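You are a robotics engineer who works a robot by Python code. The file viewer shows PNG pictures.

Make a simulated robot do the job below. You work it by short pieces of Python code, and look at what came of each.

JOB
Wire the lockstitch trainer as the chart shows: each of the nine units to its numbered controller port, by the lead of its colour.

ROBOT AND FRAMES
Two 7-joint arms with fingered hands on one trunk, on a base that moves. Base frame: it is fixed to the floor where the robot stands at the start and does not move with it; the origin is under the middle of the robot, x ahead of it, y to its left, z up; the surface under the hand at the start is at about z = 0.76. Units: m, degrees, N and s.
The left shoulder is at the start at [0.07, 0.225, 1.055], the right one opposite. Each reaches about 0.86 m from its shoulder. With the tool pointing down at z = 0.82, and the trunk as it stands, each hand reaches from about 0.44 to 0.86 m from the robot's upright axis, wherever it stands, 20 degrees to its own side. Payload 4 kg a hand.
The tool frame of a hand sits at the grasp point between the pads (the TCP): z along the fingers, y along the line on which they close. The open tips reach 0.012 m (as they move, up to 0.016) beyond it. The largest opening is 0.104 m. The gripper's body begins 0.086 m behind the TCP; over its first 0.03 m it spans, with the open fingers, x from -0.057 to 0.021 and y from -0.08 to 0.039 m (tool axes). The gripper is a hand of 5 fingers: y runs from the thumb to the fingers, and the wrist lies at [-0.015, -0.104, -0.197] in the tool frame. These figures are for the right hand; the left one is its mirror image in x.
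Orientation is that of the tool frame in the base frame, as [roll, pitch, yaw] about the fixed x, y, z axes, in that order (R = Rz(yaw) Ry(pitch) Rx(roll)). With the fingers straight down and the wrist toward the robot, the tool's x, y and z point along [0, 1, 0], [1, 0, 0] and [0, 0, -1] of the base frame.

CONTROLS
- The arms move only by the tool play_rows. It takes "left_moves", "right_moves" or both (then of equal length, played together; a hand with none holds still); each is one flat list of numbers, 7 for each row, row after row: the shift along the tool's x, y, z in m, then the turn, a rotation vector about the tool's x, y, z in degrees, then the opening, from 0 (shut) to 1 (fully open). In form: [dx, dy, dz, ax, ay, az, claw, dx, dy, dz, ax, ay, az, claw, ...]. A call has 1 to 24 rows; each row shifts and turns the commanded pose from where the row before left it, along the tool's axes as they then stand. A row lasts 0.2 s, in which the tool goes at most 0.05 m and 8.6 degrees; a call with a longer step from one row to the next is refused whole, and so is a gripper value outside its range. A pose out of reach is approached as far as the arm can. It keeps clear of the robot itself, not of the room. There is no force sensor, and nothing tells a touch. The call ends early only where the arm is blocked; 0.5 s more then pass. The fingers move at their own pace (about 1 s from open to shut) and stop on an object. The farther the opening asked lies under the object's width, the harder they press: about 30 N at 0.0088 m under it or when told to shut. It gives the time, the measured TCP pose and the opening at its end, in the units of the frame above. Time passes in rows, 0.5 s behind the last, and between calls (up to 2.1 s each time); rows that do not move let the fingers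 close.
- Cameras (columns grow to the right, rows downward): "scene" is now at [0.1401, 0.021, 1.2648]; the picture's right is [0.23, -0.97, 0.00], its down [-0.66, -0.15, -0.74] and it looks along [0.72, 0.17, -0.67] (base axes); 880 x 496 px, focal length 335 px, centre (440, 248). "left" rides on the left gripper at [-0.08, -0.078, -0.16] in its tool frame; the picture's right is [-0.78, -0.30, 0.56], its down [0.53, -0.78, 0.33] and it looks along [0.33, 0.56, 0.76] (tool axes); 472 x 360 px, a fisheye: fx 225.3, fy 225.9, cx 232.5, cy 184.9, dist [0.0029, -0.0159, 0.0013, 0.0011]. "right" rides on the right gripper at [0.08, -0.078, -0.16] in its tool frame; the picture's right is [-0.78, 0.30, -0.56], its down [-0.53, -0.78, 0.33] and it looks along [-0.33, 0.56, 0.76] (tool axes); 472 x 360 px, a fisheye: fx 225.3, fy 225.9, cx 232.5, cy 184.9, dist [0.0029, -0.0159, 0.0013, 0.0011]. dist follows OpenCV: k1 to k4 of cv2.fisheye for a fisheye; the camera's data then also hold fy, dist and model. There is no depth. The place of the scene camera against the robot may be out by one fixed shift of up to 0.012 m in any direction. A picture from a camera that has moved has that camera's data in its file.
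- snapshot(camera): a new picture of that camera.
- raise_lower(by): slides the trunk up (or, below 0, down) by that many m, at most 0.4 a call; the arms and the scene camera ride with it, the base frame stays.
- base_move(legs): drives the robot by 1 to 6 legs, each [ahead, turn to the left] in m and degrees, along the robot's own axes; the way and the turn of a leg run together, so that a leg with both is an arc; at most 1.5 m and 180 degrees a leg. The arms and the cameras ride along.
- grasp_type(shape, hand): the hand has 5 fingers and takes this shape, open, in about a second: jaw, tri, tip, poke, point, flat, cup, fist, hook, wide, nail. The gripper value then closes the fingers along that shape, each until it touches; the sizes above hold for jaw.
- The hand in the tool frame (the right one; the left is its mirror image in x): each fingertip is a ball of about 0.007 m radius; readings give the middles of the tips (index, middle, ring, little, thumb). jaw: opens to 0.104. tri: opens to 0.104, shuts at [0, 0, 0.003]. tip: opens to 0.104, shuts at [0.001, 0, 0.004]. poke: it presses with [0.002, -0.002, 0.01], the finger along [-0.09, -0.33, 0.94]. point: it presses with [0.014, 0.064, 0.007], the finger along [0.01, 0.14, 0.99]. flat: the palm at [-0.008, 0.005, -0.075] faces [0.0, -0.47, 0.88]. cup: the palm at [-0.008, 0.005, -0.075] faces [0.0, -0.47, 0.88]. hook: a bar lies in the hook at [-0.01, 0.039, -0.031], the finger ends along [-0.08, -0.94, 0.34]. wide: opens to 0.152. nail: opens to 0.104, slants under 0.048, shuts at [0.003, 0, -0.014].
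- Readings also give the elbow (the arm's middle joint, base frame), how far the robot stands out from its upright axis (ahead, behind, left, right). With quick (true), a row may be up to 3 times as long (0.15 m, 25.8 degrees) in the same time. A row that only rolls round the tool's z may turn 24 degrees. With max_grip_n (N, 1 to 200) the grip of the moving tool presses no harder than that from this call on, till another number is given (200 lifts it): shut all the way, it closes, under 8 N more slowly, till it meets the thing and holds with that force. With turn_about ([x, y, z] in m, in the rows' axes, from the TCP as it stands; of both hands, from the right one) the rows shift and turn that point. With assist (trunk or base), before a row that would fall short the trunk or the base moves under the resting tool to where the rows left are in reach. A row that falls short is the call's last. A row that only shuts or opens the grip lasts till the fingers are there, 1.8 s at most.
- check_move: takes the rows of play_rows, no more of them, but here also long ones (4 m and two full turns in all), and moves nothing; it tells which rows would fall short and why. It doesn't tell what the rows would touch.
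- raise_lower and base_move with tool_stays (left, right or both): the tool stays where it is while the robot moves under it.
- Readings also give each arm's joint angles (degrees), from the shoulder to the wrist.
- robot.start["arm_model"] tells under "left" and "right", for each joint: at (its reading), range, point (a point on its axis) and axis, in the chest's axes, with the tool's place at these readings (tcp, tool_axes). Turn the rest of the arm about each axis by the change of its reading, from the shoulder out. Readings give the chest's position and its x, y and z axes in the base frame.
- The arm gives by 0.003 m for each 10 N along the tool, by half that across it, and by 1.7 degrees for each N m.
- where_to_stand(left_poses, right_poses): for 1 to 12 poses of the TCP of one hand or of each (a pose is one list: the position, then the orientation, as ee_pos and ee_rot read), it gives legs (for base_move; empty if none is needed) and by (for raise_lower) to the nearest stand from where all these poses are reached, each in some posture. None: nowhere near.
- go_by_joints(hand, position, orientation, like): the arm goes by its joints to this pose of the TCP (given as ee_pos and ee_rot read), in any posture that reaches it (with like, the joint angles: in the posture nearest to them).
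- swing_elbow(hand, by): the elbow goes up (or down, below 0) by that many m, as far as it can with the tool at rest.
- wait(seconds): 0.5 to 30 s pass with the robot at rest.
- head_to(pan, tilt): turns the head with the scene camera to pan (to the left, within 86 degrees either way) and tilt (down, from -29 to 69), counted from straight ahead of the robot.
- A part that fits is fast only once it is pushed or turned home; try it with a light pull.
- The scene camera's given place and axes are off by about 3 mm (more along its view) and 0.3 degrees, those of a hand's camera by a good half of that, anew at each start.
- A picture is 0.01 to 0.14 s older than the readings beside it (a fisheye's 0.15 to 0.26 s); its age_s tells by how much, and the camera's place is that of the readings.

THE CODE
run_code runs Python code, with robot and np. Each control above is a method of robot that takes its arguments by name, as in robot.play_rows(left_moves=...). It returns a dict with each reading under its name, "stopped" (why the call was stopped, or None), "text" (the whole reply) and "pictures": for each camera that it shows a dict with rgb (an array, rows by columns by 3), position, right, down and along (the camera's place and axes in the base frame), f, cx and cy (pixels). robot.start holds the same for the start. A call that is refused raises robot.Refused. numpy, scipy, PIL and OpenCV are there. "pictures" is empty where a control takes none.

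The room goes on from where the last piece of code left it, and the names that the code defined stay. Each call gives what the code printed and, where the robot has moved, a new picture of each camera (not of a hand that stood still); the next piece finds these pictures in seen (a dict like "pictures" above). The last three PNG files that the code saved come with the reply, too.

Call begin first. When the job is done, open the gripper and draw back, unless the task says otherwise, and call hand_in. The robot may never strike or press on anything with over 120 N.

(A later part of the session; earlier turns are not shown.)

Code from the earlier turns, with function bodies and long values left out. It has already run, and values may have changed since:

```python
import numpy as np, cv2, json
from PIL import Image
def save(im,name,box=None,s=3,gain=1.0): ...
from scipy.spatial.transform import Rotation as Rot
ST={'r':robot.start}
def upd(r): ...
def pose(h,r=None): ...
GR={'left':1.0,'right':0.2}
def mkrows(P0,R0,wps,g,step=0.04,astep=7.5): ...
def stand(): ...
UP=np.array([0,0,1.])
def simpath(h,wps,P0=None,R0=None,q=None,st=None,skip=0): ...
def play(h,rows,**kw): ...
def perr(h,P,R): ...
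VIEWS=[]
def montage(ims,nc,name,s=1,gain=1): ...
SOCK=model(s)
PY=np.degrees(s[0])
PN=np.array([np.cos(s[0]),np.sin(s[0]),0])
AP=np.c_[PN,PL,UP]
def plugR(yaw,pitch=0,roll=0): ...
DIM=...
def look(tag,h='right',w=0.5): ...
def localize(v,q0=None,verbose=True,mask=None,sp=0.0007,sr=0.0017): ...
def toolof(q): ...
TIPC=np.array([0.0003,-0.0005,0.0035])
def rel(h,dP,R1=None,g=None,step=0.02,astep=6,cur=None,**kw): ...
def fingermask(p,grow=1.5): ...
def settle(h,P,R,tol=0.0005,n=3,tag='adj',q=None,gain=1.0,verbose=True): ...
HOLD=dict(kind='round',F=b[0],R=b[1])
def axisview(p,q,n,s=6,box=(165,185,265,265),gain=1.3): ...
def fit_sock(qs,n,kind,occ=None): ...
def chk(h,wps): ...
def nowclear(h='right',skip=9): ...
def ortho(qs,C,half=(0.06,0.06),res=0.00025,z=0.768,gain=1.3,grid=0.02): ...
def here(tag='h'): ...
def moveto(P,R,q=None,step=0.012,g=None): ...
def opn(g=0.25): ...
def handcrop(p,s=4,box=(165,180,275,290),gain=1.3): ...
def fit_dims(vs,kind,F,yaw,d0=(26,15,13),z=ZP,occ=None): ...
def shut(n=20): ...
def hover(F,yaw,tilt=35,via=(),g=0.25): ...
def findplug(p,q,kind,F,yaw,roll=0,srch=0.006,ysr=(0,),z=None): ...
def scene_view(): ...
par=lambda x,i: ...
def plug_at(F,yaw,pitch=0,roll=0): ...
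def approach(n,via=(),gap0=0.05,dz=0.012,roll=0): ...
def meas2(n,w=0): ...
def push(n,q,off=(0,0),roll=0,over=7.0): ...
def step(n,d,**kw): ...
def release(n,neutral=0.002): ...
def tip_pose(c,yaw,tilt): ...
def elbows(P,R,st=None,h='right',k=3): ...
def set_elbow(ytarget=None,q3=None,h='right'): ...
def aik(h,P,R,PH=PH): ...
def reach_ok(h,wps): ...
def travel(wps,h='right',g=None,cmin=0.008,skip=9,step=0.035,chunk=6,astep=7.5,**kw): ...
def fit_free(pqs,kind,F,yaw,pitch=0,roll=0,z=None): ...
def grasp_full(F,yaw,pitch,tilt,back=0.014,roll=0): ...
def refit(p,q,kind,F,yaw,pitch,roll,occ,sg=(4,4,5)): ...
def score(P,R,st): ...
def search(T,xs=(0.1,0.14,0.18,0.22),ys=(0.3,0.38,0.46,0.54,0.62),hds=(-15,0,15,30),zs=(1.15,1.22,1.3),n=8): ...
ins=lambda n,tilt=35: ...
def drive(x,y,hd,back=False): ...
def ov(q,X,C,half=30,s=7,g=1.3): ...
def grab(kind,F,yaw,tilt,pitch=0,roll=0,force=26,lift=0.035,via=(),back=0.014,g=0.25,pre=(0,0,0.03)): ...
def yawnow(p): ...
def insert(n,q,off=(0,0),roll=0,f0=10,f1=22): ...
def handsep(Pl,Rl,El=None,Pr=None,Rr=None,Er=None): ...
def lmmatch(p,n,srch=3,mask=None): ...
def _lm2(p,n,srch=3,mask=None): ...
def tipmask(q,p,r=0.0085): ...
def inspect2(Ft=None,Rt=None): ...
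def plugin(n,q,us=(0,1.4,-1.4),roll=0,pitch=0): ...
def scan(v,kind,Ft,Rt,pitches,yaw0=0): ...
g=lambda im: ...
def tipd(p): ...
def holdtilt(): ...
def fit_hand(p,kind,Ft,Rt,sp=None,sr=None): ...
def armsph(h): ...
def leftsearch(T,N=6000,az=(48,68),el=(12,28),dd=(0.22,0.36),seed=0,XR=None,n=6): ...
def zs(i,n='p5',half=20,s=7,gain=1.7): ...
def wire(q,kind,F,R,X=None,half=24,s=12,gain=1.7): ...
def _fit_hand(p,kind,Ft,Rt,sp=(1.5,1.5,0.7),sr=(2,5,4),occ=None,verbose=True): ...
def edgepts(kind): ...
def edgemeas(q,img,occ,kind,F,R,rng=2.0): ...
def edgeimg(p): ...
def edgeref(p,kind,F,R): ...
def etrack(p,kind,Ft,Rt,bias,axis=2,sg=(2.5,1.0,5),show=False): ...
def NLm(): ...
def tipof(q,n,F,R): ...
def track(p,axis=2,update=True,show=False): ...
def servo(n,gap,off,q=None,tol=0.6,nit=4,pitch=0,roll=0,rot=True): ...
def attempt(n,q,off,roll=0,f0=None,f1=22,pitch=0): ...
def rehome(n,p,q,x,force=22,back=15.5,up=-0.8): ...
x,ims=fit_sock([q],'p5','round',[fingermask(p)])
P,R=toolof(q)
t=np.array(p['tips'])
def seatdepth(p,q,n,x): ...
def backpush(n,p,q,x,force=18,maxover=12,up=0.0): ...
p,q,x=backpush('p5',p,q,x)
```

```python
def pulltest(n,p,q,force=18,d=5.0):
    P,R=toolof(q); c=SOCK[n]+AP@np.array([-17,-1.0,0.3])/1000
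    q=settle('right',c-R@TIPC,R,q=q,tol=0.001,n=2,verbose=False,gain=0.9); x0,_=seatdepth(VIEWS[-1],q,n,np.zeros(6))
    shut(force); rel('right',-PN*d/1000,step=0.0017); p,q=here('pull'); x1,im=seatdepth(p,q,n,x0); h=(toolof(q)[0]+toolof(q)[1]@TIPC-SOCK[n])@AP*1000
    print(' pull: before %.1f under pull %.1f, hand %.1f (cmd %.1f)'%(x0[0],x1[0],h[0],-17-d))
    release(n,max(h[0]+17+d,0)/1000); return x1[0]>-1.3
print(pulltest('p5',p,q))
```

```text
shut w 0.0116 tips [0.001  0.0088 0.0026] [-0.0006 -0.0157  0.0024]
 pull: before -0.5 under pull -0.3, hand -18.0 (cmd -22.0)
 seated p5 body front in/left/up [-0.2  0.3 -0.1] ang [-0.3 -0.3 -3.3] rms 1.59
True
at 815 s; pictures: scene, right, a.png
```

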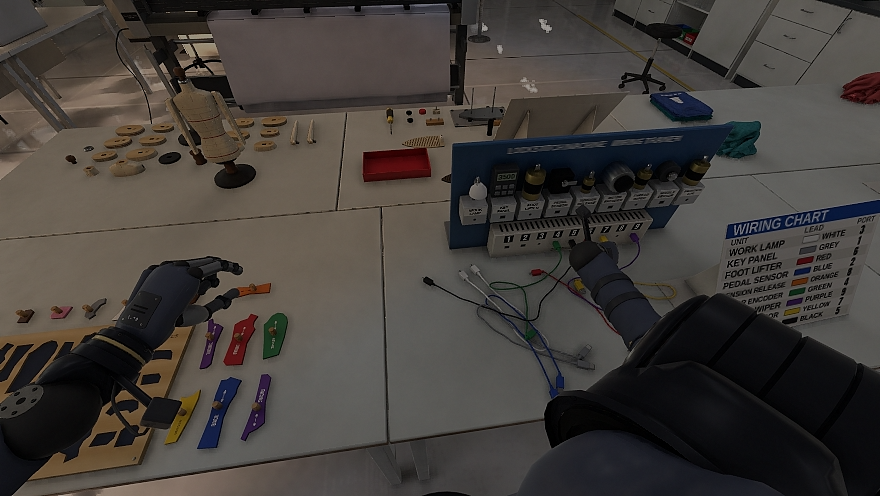

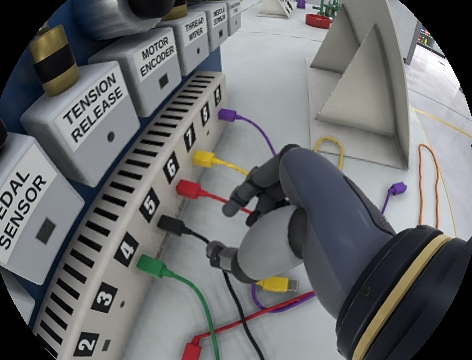

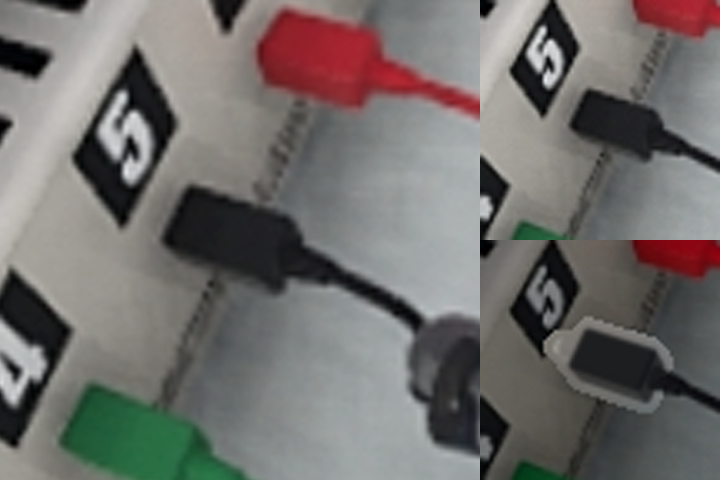

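```python
travel([tip_pose((0.75,0.14,0.88),5,35),tip_pose((0.62,0.36,0.87),15,35)])
p,q=here('x'); p1,q1=p,q
travel([tip_pose((0.50,0.30,0.86),25,35)])
p,q=here('x')
Image.fromarray(ortho([q1],(0.70,0.38),(0.12,0.17),0.0003)).save('a.png')
Image.fromarray(ortho([q],(0.59,0.30),(0.13,0.17),0.0003)).save('b.png')
```

```text
travel err [-0.9  1.3  0.2] q [-21, 16, 0, 119, -33, -85, 126] clear (0.134, 'table', 9)
 travel err [ 0.2 -0.5 -0.6] q [-53, 20, 3, 130, -37, -66, 138] clear (0.123, 'table', 9)
at 820 s; pictures: scene, right, a.png, b.png
```

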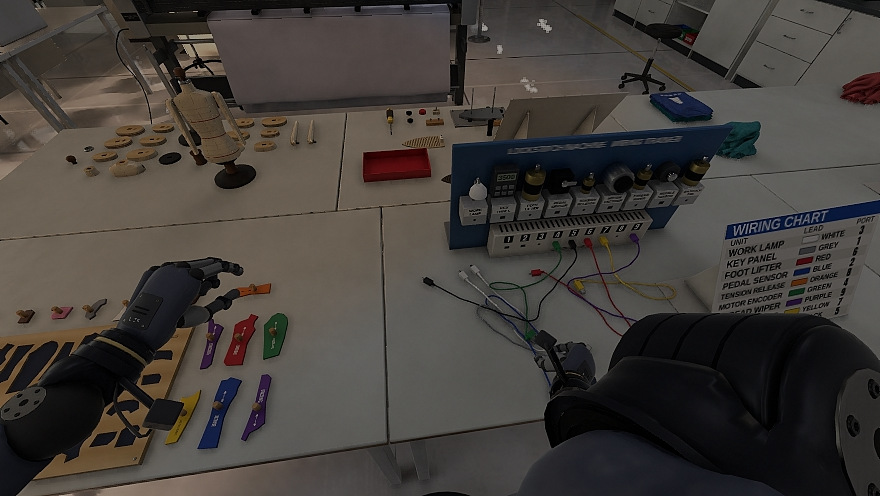

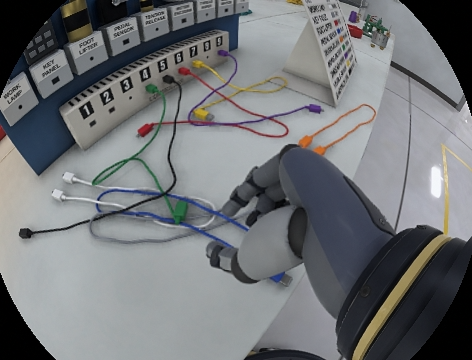

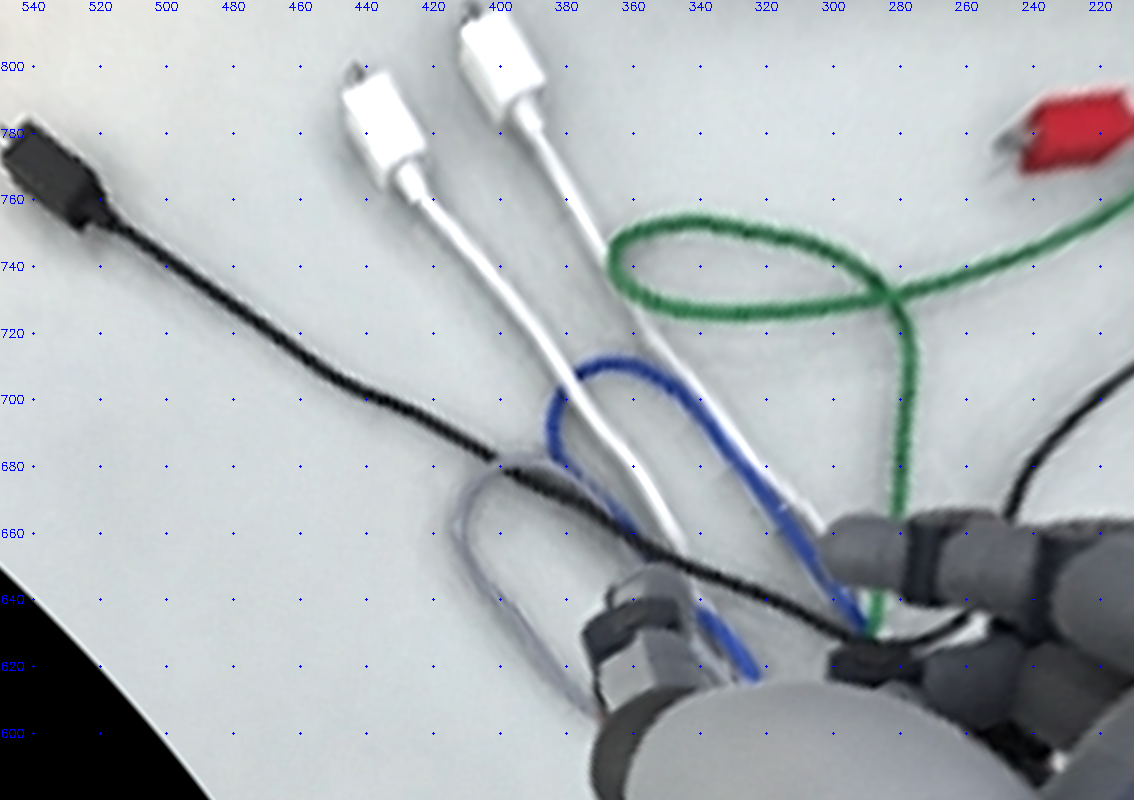

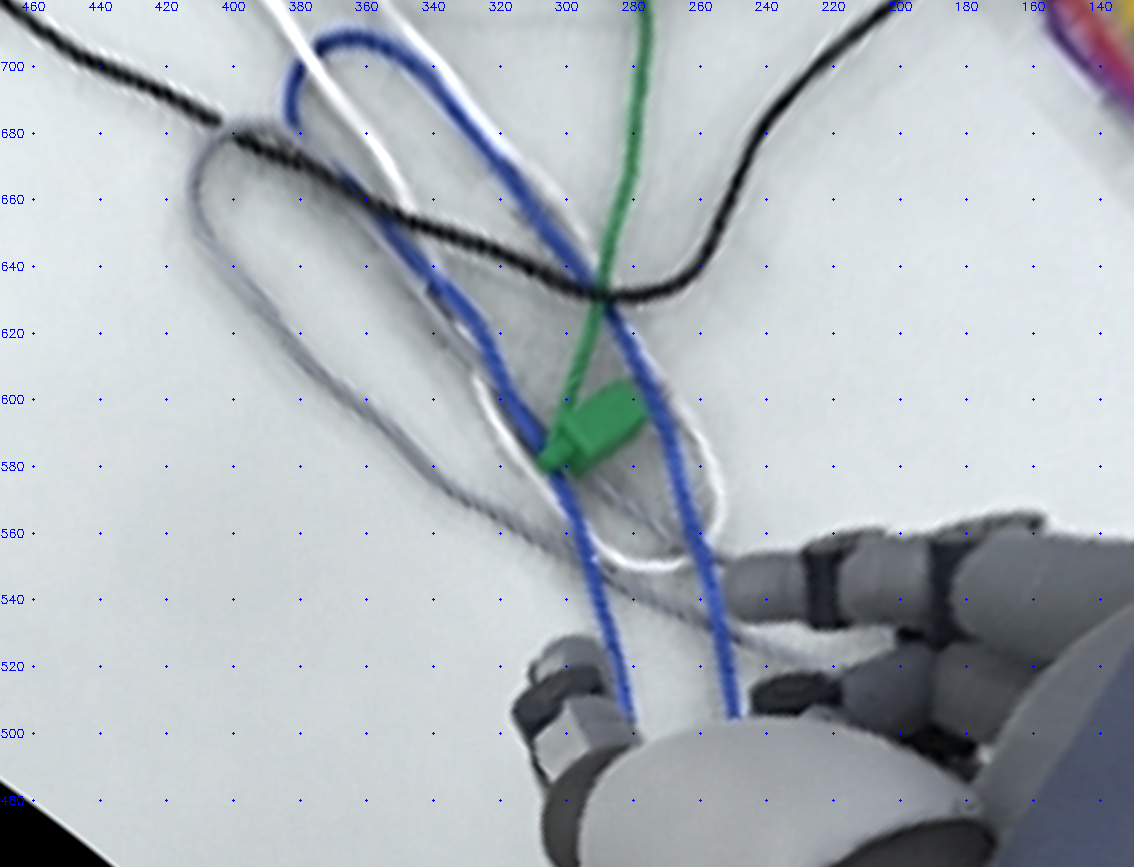

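```python
travel([tip_pose((0.70,0.16,0.88),5,35),tip_pose((0.765,0.135,0.835),0,35)])
p1,q1=here('x')
travel([tip_pose((0.765,0.075,0.835),0,35)])
p2,q2=here('x')
def cordz(qs,C,zs,half=(0.035,0.03)):
    return [np.dstack([cv2.cvtColor(ortho([q],C,half,0.0002,z=z,grid=0.01),cv2.COLOR_RGB2GRAY) for q in (qs[0],qs[1],qs[1])]) for z in zs]
montage(cordz((q1,q2),(0.80,0.115),(0.775,0.785,0.795,0.805)),4,'a.png')
```

```text
travel err [2.2 0.  0.3] q [-12, 38, 15, 81, -10, -67, 131] clear (0.093, 'units', 13)
 travel err [-0.2  0.3 -2.4] q [-15, 41, 19, 76, -5, -60, 129] clear (0.096, 'table', 9)
at 825 s; pictures: scene, right, a.png
```

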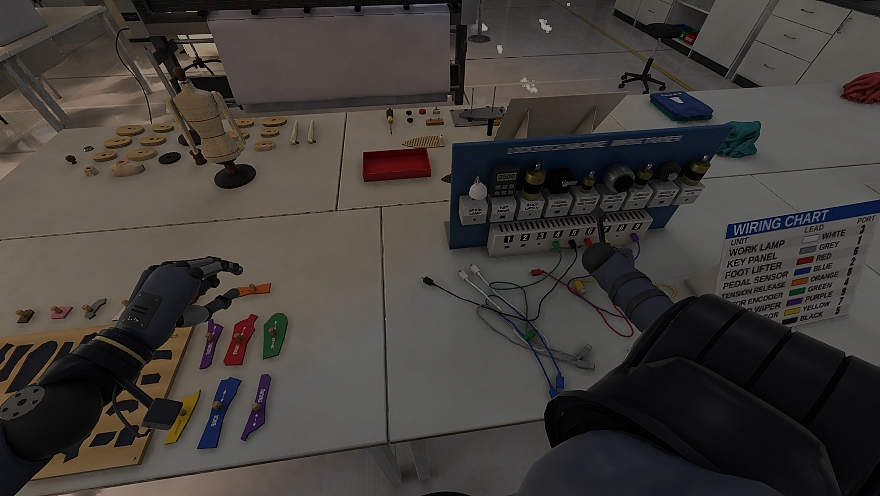

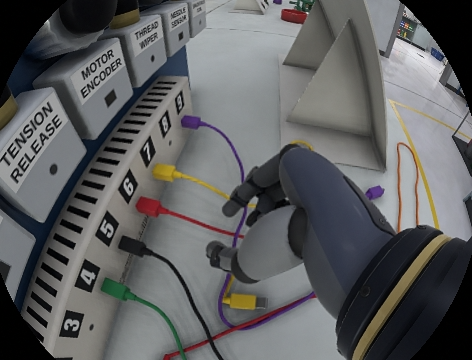

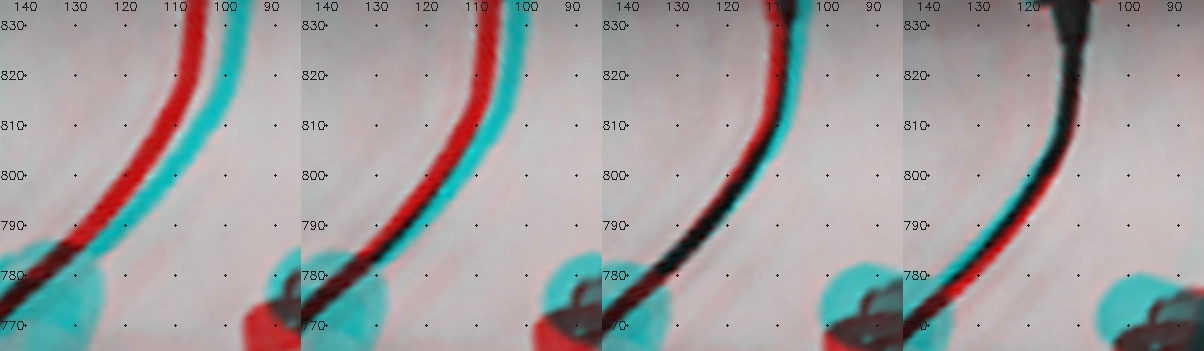

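```python
travel([tip_pose((0.785,0.118,0.83),-15,36),tip_pose((0.797,0.118,0.81),-15,36),tip_pose((0.797,0.118,0.779),-15,36)],step=0.012,g=0.25)
p,q=here('x'); i0=handcrop(p,4,(165,150,325,310))
shut(8); p,q=here('x'); i1=handcrop(p,4,(165,150,325,310))
travel([tip_pose((0.77,0.135,0.81),-15,36),tip_pose((0.74,0.15,0.86),-15,36)],step=0.012)
p,q=here('x'); i2=handcrop(p,4,(165,150,325,310))
montage([i0,i1,i2],3,'a.png',0.7)
```

```text
travel err [-1.5  0.2  1.6] q [8, 33, 9, 55, -20, -65, 143] clear (0.042, 'table', 9)
 shut w 0.0 tips [0.0016 0.0024 0.0042] [-0.0005 -0.0041  0.0032]
 travel err [ 5.6 -1.5 -3.4] q [-7, 33, 15, 87, -16, -85, 138] clear (0.075, 'units', 13)
at 834 s; pictures: scene, right, a.png
```

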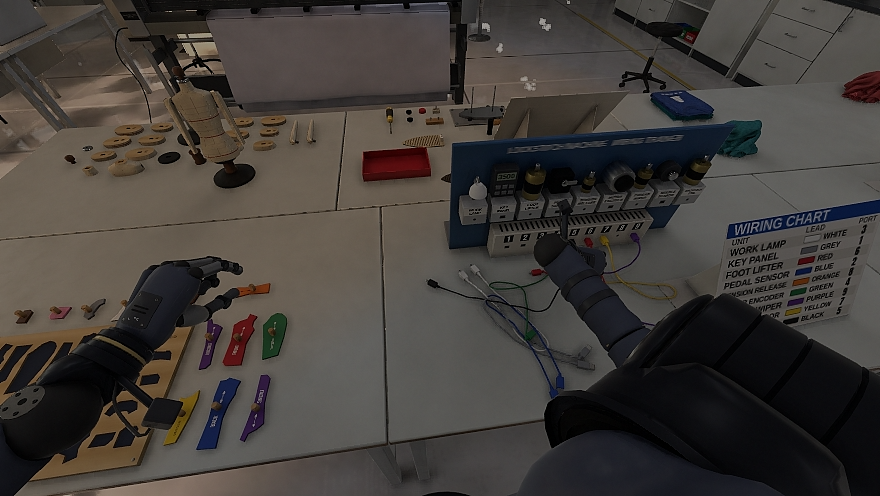

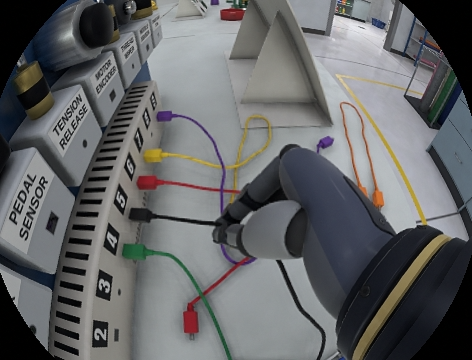

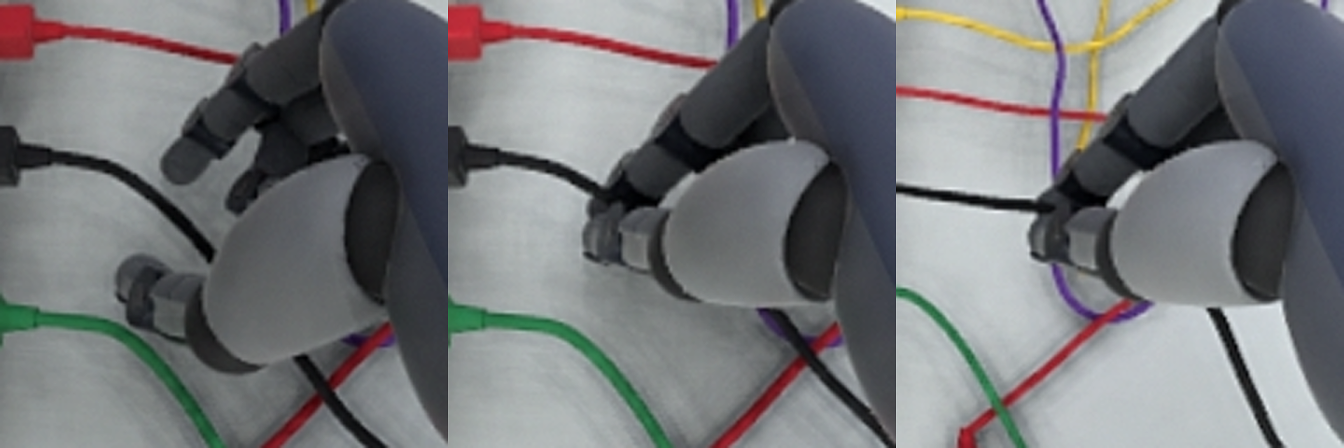

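```python
print(p['tips'],perr('right',*tip_pose((0.74,0.15,0.86),-15,36)))
rel('right',np.array([0.012,-0.004,-0.006]),step=0.007)
opn(0.012); p,q=here('x'); print(p['tips'],p['w']); i0=handcrop(p,4,(120,150,280,310))
x,ims=fit_sock([q],'p5','round',[fingermask(p)])
montage([i0],1,'a.png')
```

```text
[[0.0016, 0.0024, 0.0042], [-0.0079, -0.0016, -0.0588], [-0.0247, -0.0034, -0.0666], [-0.0374, -0.0052, -0.0709], [-0.0005, -0.0041, 0.0032]] (array([ 5.551 , -1.6123, -3.4552]), array([-0.1049,  0.235 , -0.0173]))
[[0.0016, 0.0024, 0.0042], [-0.0079, -0.0016, -0.0588], [-0.0247, -0.0034, -0.0666], [-0.0374, -0.0052, -0.0709], [-0.0005, -0.0041, 0.0032]] 0.0
 seated p5 body front in/left/up [-1.2  0.4  0. ] ang [-0.4  1.7 -7.8] rms 1.78
at 838 s; pictures: scene, right, a.png
```

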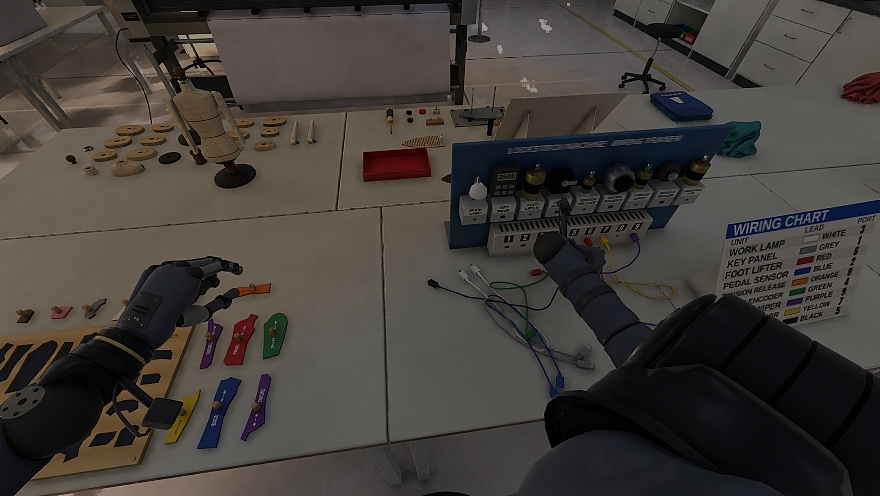

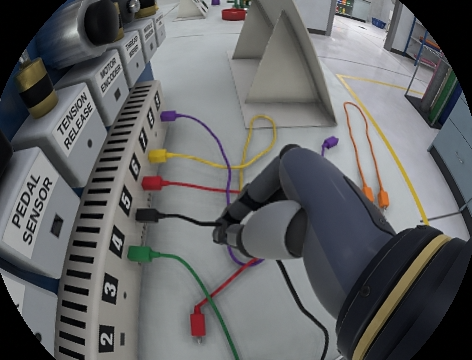

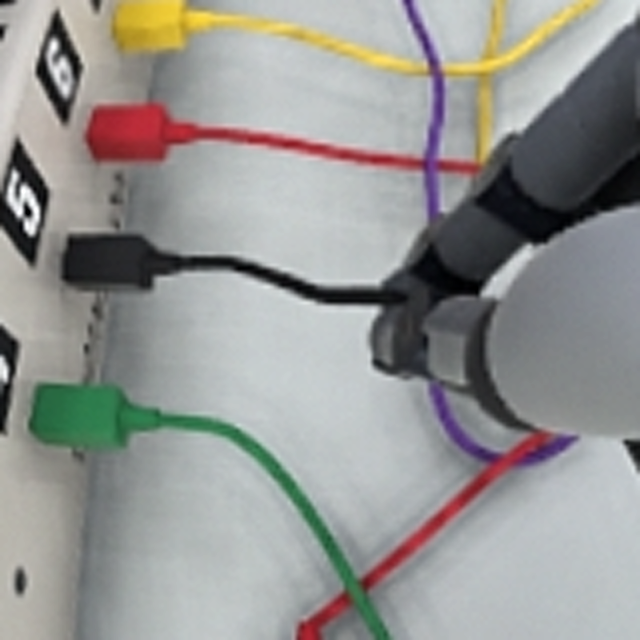

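```python
ims=[]
for g in (0.02,0.03):
    opn(g); p,q=here('x'); t=np.array(p['tips']); print(g,(t[0]-t[4])*1000,p['w']); ims.append(handcrop(p,4,(150,160,290,300)))
    if (t[0]-t[4])[1]>0.011: break
montage(ims,len(ims),'a.png')
```

```text
0.02 [ 0.9 13.7 -0.2] 0.0052
at 840 s; pictures: scene, right, a.png
```

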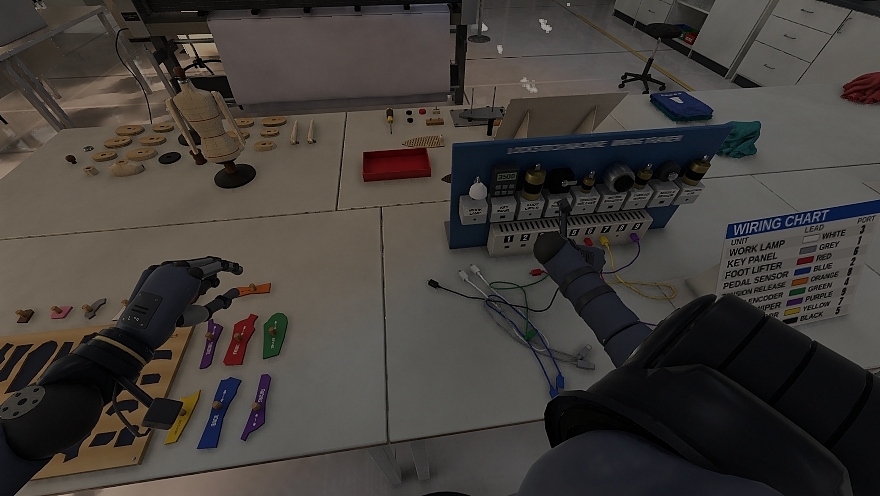

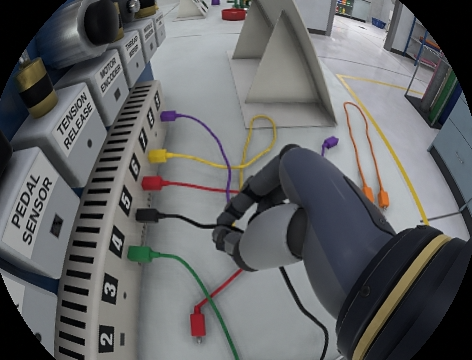

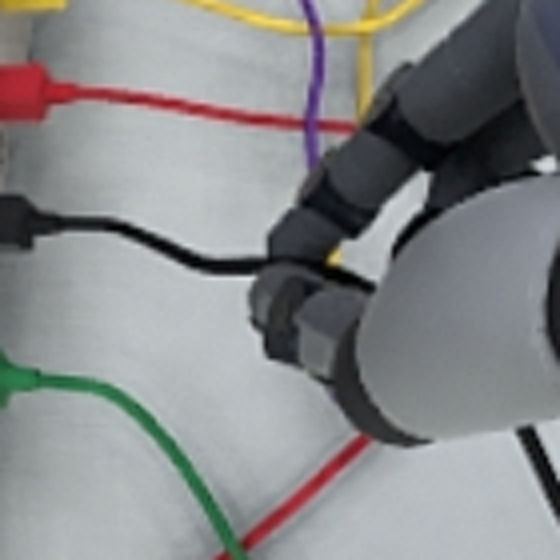

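```python
def guarded(T,R1=None,step=0.015,lim=3.2,n=2):
    P0,R0=pose('right'); R1=R0 if R1 is None else R1; P1=np.array(T)-R1@TIPC
    ok,t=reach_ok('right',[(P1,R1)]); s=simpath('right',[(P1,R1)],skip=0)
    if not ok or s['clear'][0]<0.006: raise RuntimeError(str((t,s)))
    rows=mkrows(P0,R0,[(P1,R1)],GR['right'],step/n,4); P,R=P0.copy(),R0.copy(); mx=0
    for i in range(0,len(rows),n):
        for r in rows[i:i+n]: P=P+R@np.array(r[:3]); R=R@Rot.from_rotvec(np.radians(r[3:6])).as_matrix()
        play('right',rows[i:i+n]); e=(pose('right')[0]-P)*1000; mx=max(mx,np.linalg.norm(e))
        if np.linalg.norm(e)>lim:
            upd(robot.wait(seconds=0.5)); e=(pose('right')[0]-P)*1000
            if np.linalg.norm(e)>lim: print('held back',np.round(e,1),'at',np.round(P,3)); return False
    print(' guarded ok, max dev %.1f'%mx); return True
ok=guarded((0.70,0.17,0.91))
p,q=here('x'); qs=scene_view(); save(qs['rgb'],'a.png',(400,200,700,410),4,1.6)
```

```text
guarded ok, max dev 4.2
 loc sc n 23 shift [-0.5 -0.5 -0.5] [ 0.02 -0.04 -0.  ] sd [1.29 1.02 1.23] res 0.05
at 848 s; pictures: scene, right, a.png
```

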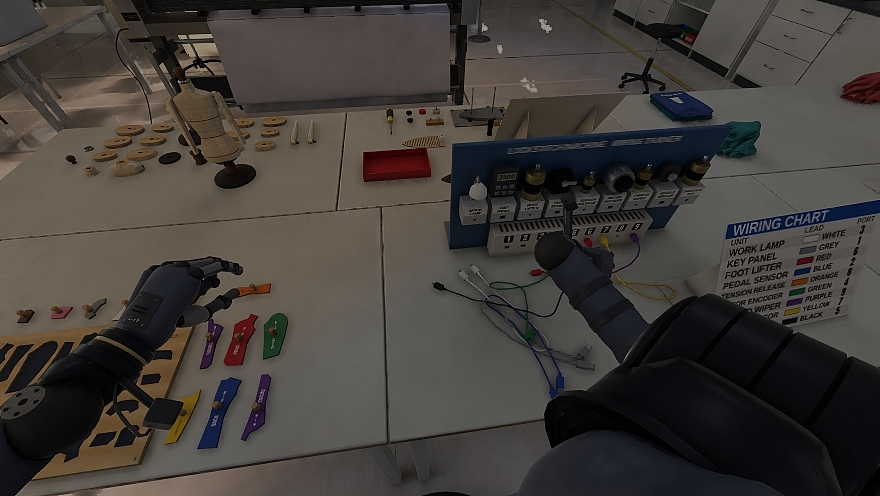

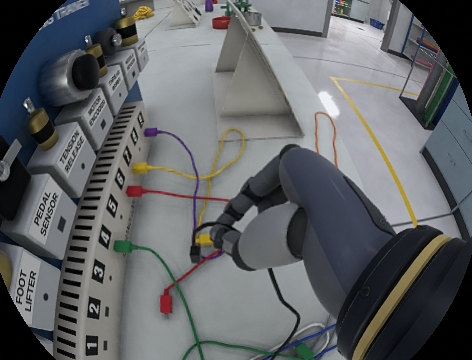

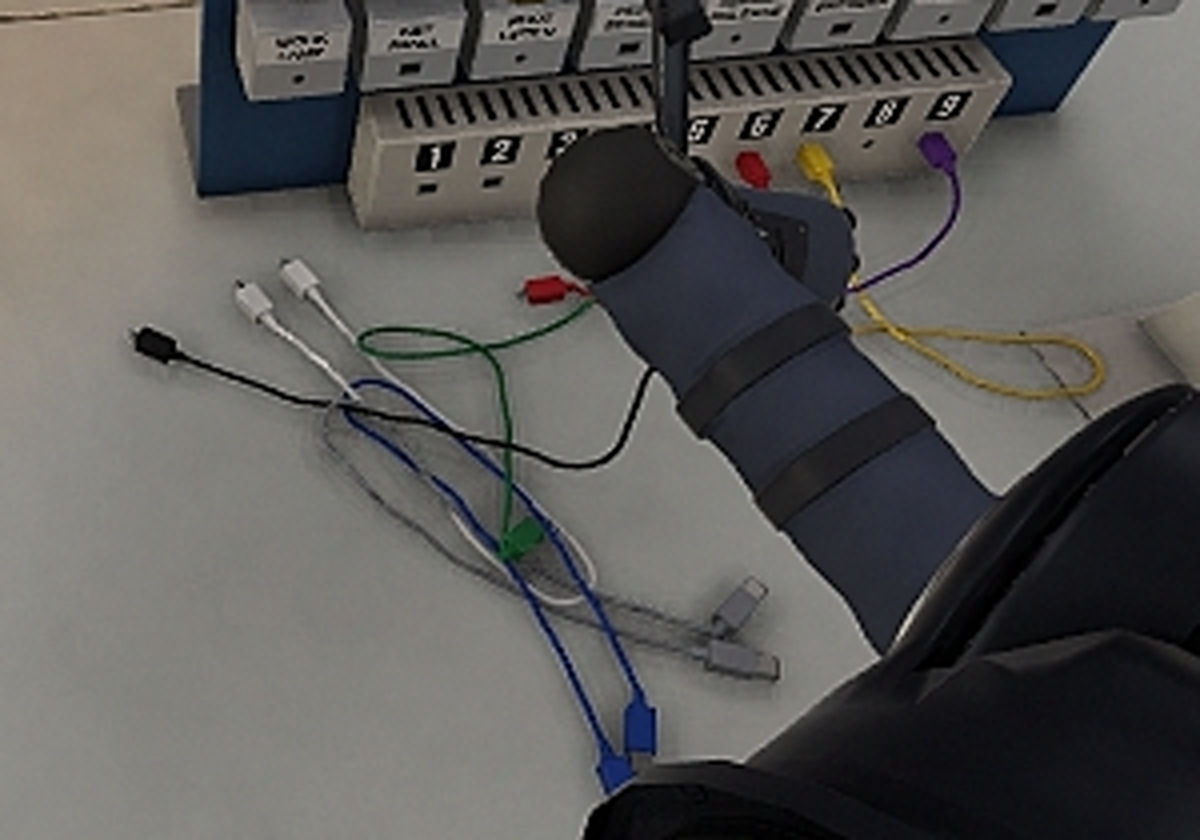

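```python
shut(8)
for T in [(0.66,0.18,1.0),(0.62,0.18,1.12)]:
    travel([tip_pose(T,0,45)],step=0.02)
p,q=here('x'); qs=scene_view(); save(qs['rgb'],'a.png',(400,160,700,410),4,1.6)
```

```text
shut w 0.0042 tips [0.0021 0.0041 0.0032] [ 0.0033 -0.0076  0.0022]
 travel err [ 2.5 -0.3  1.3] q [-34, 32, 30, 128, -11, -88, 131] clear (0.234, 'units', 10)
Traceback (most recent call last):
  File "code160", line 3, in <module>
    travel([tip_pose(T,0,45)],step=0.02)
    ~~~~~~^^^^^^^^^^^^^^^^^^^^^^^^^^^^^^
  File "code82", line 9, in travel
    if not ok: raise RuntimeError('reach: '+t)
               ^^^^^^^^^^^^^^^^^^^^^^^^^^^^^^^
RuntimeError: reach: right hand would fall short: row 1 (row 1: joint 4 at its end (1 is at the shoulder); short by 0.015 m and 0.0 degrees; the last pose is in reach with the trunk moved by 0.05 m; with assist the robot looks for a place from which the rows are in reach)
right
at 852 s; pictures: scene, right
```

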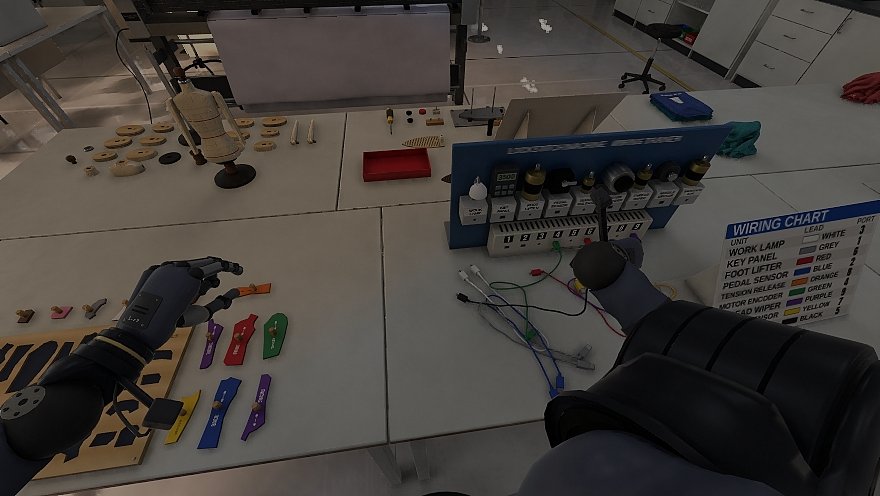

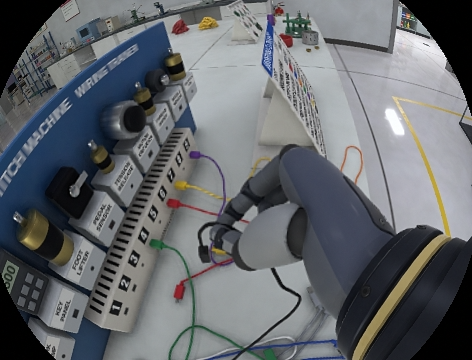

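```python
for T in [(0.70,0.15,1.07),(0.71,0.14,1.13)]:
    travel([tip_pose(T,0,45)],step=0.015)
    qs=scene_view(); ims=(ims if T[2]>1.1 else [])+[qs['rgb'][240:400,430:630]]
montage(ims,2,'a.png',3.5,1.7)
```

```text
travel err [-2.6 -1.3 -0.6] q [-30, 40, 41, 127, 0, -93, 124] clear (0.213, 'units', 10)
 loc sc n 19 shift [-0.5 -0.5 -0.3] [ 0.03 -0.03  0.  ] sd [1.4  1.09 1.22] res 0.04
 travel err [0.9 1.2 0.7] q [-26, 46, 47, 127, 7, -100, 119] clear (0.225, 'units', 10)
 loc sc n 20 shift [-0.5 -0.5 -0.6] [ 0.01 -0.04  0.02] sd [1.4  1.11 1.23] res 0.03
at 857 s; pictures: scene, right, a.png
```

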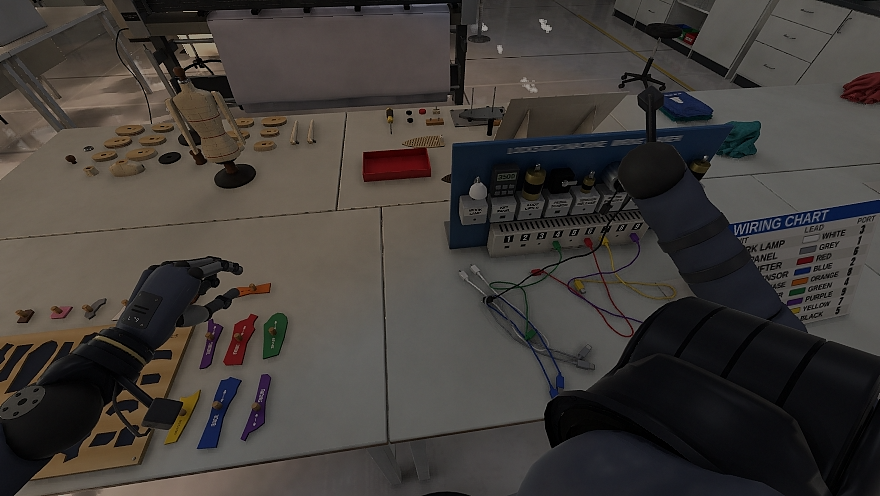

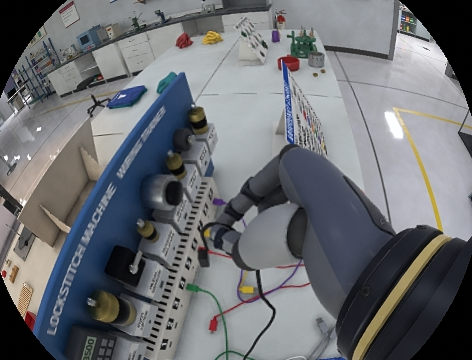

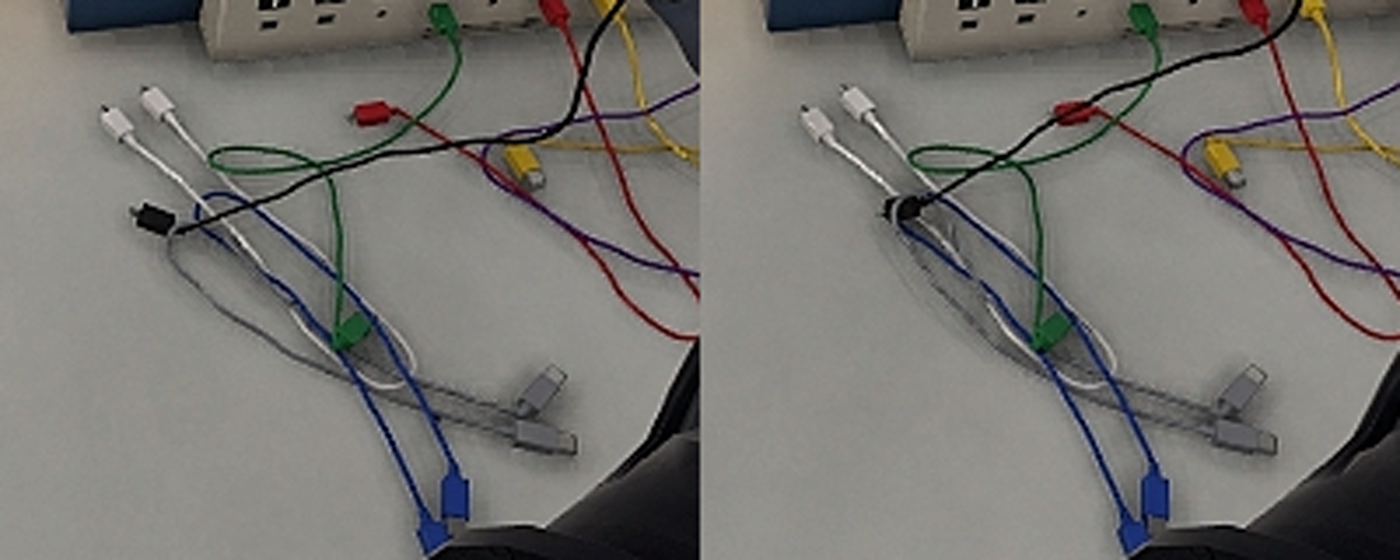

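```python
ims=[]
for T in [(0.71,0.15,1.19),(0.71,0.17,1.26)]:
    travel([tip_pose(T,0,55)],step=0.015)
    qs=scene_view(); ims.append(qs['rgb'][220:400,430:630])
montage(ims,2,'a.png',3.5,1.7)
```

```text
travel err [ 0.9 -0.1 -1. ] q [-25, 47, 50, 132, 5, -99, 120] clear (0.255, 'units', 9)
 loc sc n 23 shift [-0.5 -0.5 -0.1] [ 0.03 -0.03  0.01] sd [1.3  1.13 1.19] res 0.05
 travel err [-1.   1.1  0.5] q [-17, 58, 52, 133, 13, -112, 120] clear (0.292, 'board', 10)
 loc sc n 26 shift [-0.6 -0.9 -0.1] [ 0.04 -0.03  0.03] sd [1.24 1.03 1.17] res 0.04
at 863 s; pictures: scene, right, a.png
```

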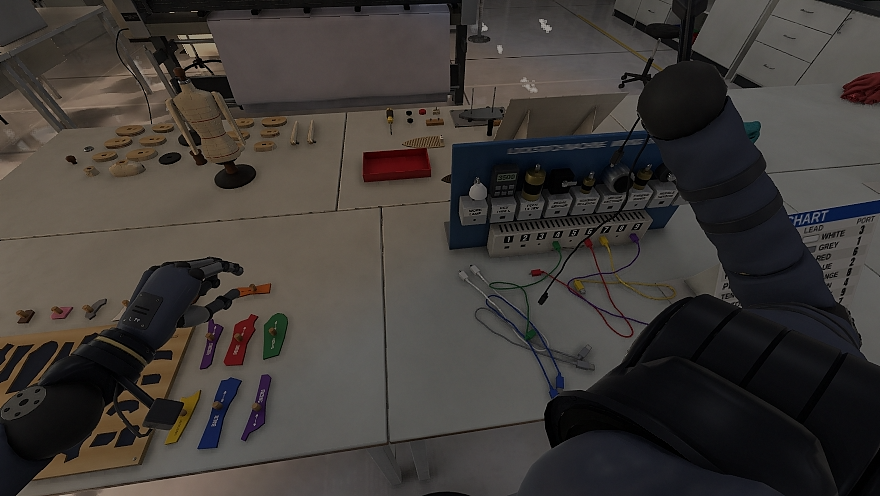

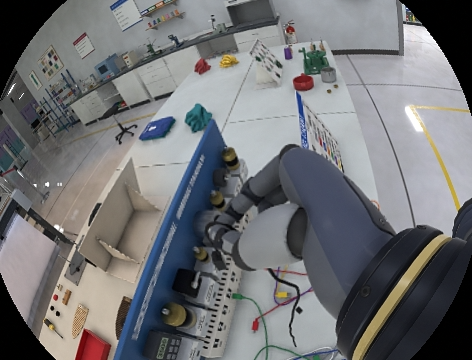

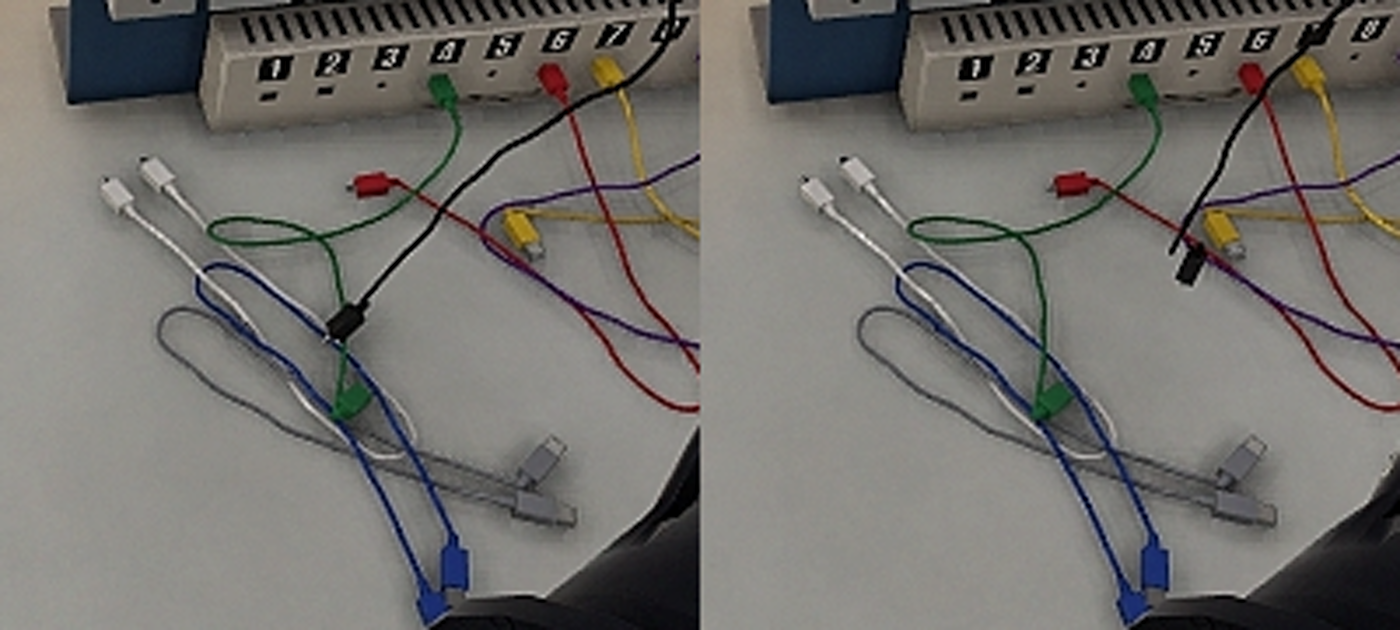

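```python
ims=[]
qs=scene_view(); ims.append(qs['rgb'][200:400,480:680])
for T,tl in [((0.68,0.23,1.255),45),((0.675,0.13,1.19),40),((0.66,0.06,1.09),35)]:
    travel([tip_pose(T,0,tl)],step=0.015); upd(robot.wait(seconds=0.6))
    qs=scene_view(); ims.append(qs['rgb'][200:400,480:680])
montage(ims,2,'a.png',3,1.7)
```

```text
loc sc n 25 shift [-0.4 -0.9 -0.2] [ 0.04 -0.03  0.03] sd [1.25 1.03 1.16] res 0.04
 travel err [-1.  -0.4  1.2] q [46, 8, 38, 136, -53, -107, 44] clear (0.254, 'lamp', 20)
 loc sc n 16 shift [-0.5 -0.3 -0.6] [ 0.03 -0.06 -0.02] sd [1.54 1.25 1.57] res 0.04
 travel err [ 0.3 -1.1 -0.5] q [40, 13, 59, 131, -37, -99, 38] clear (0.257, 'lamp', 20)
 loc sc n 10 shift [-0.1 -0.5  0.1] [ 0.05 -0.   -0.  ] sd [1.57 1.19 1.37] res 0.03
 travel err [0.1 1.4 0.4] q [31, 11, 76, 123, -25, -87, 35] clear (0.184, 'chart', 9)
 loc sc n 23 shift [-0.7 -0.7 -0.4] [ 0.04 -0.05  0.01] sd [1.28 1.19 1.18] res 0.03
at 878 s; pictures: scene, right, a.png
```

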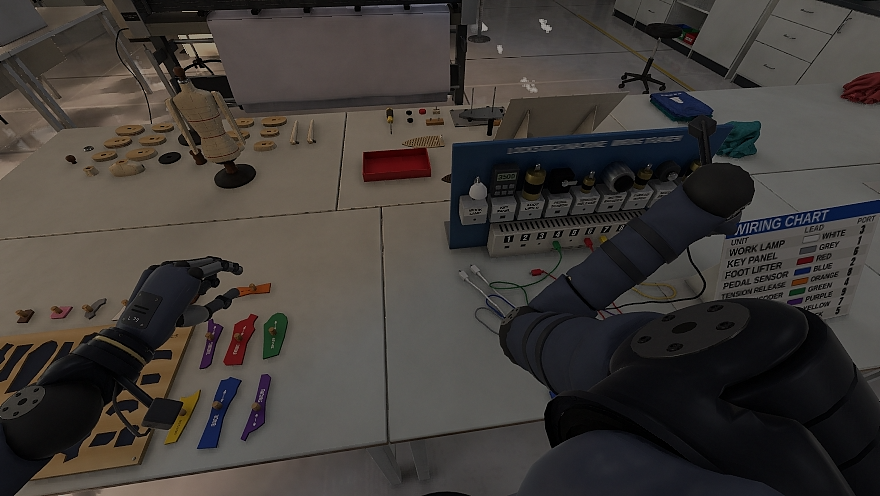

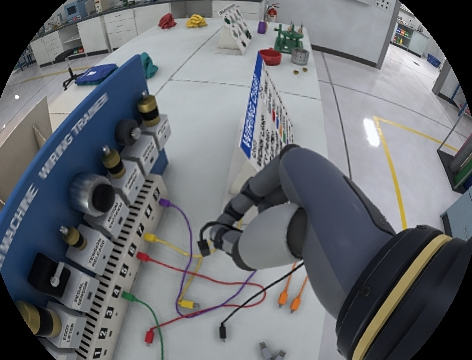

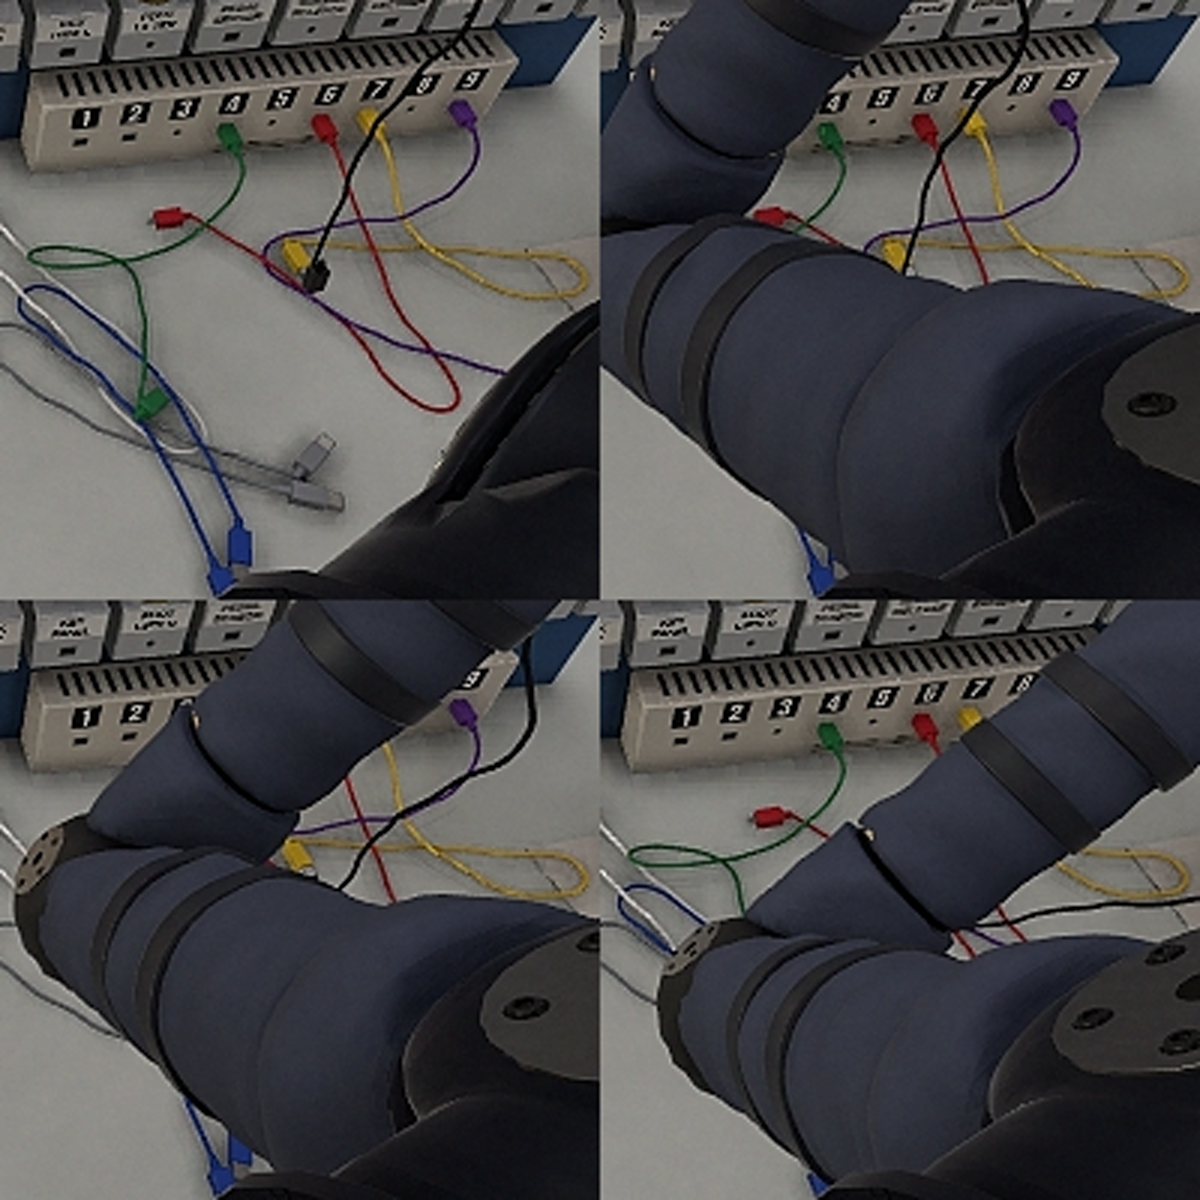

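```python
print(ST['r']['right_elbow'],stand())
travel([tip_pose((0.70,0.08,1.04),0,35)],step=0.02)
set_elbow(q3=25)
travel([tip_pose((0.75,0.08,0.94),0,35)],step=0.015); upd(robot.wait(seconds=1))
p,q=here('x'); qs=scene_view(); save(qs['rgb'],'a.png',(480,200,720,400),4,1.6)
```

```text
[0.4472, 0.3813, 1.0409] (0.0837, 0.5192, np.float64(31.73512210158936), 1.3107)
 travel err [-0.5  0.9 -2.6] q [30, 6, 74, 115, -27, -76, 43] clear (0.161, 'chart', 9)
 to [-33.  42.  48. 115.  10. -88. 114.] mid dev [ 11. -39.  54.]
 now [-34.  43.  48. 115.  10. -88. 115.] [0.2838, 0.098, 1.1129]
 travel err [ 0.2 -0.7 -1. ] q [-24, 43, 32, 96, 2, -75, 121] clear (0.132, 'units', 13)
 loc sc n 24 shift [-0.6 -0.5 -0.5] [ 0.03 -0.05  0.01] sd [1.33 1.05 1.23] res 0.04
at 889 s; pictures: scene, right, a.png
```

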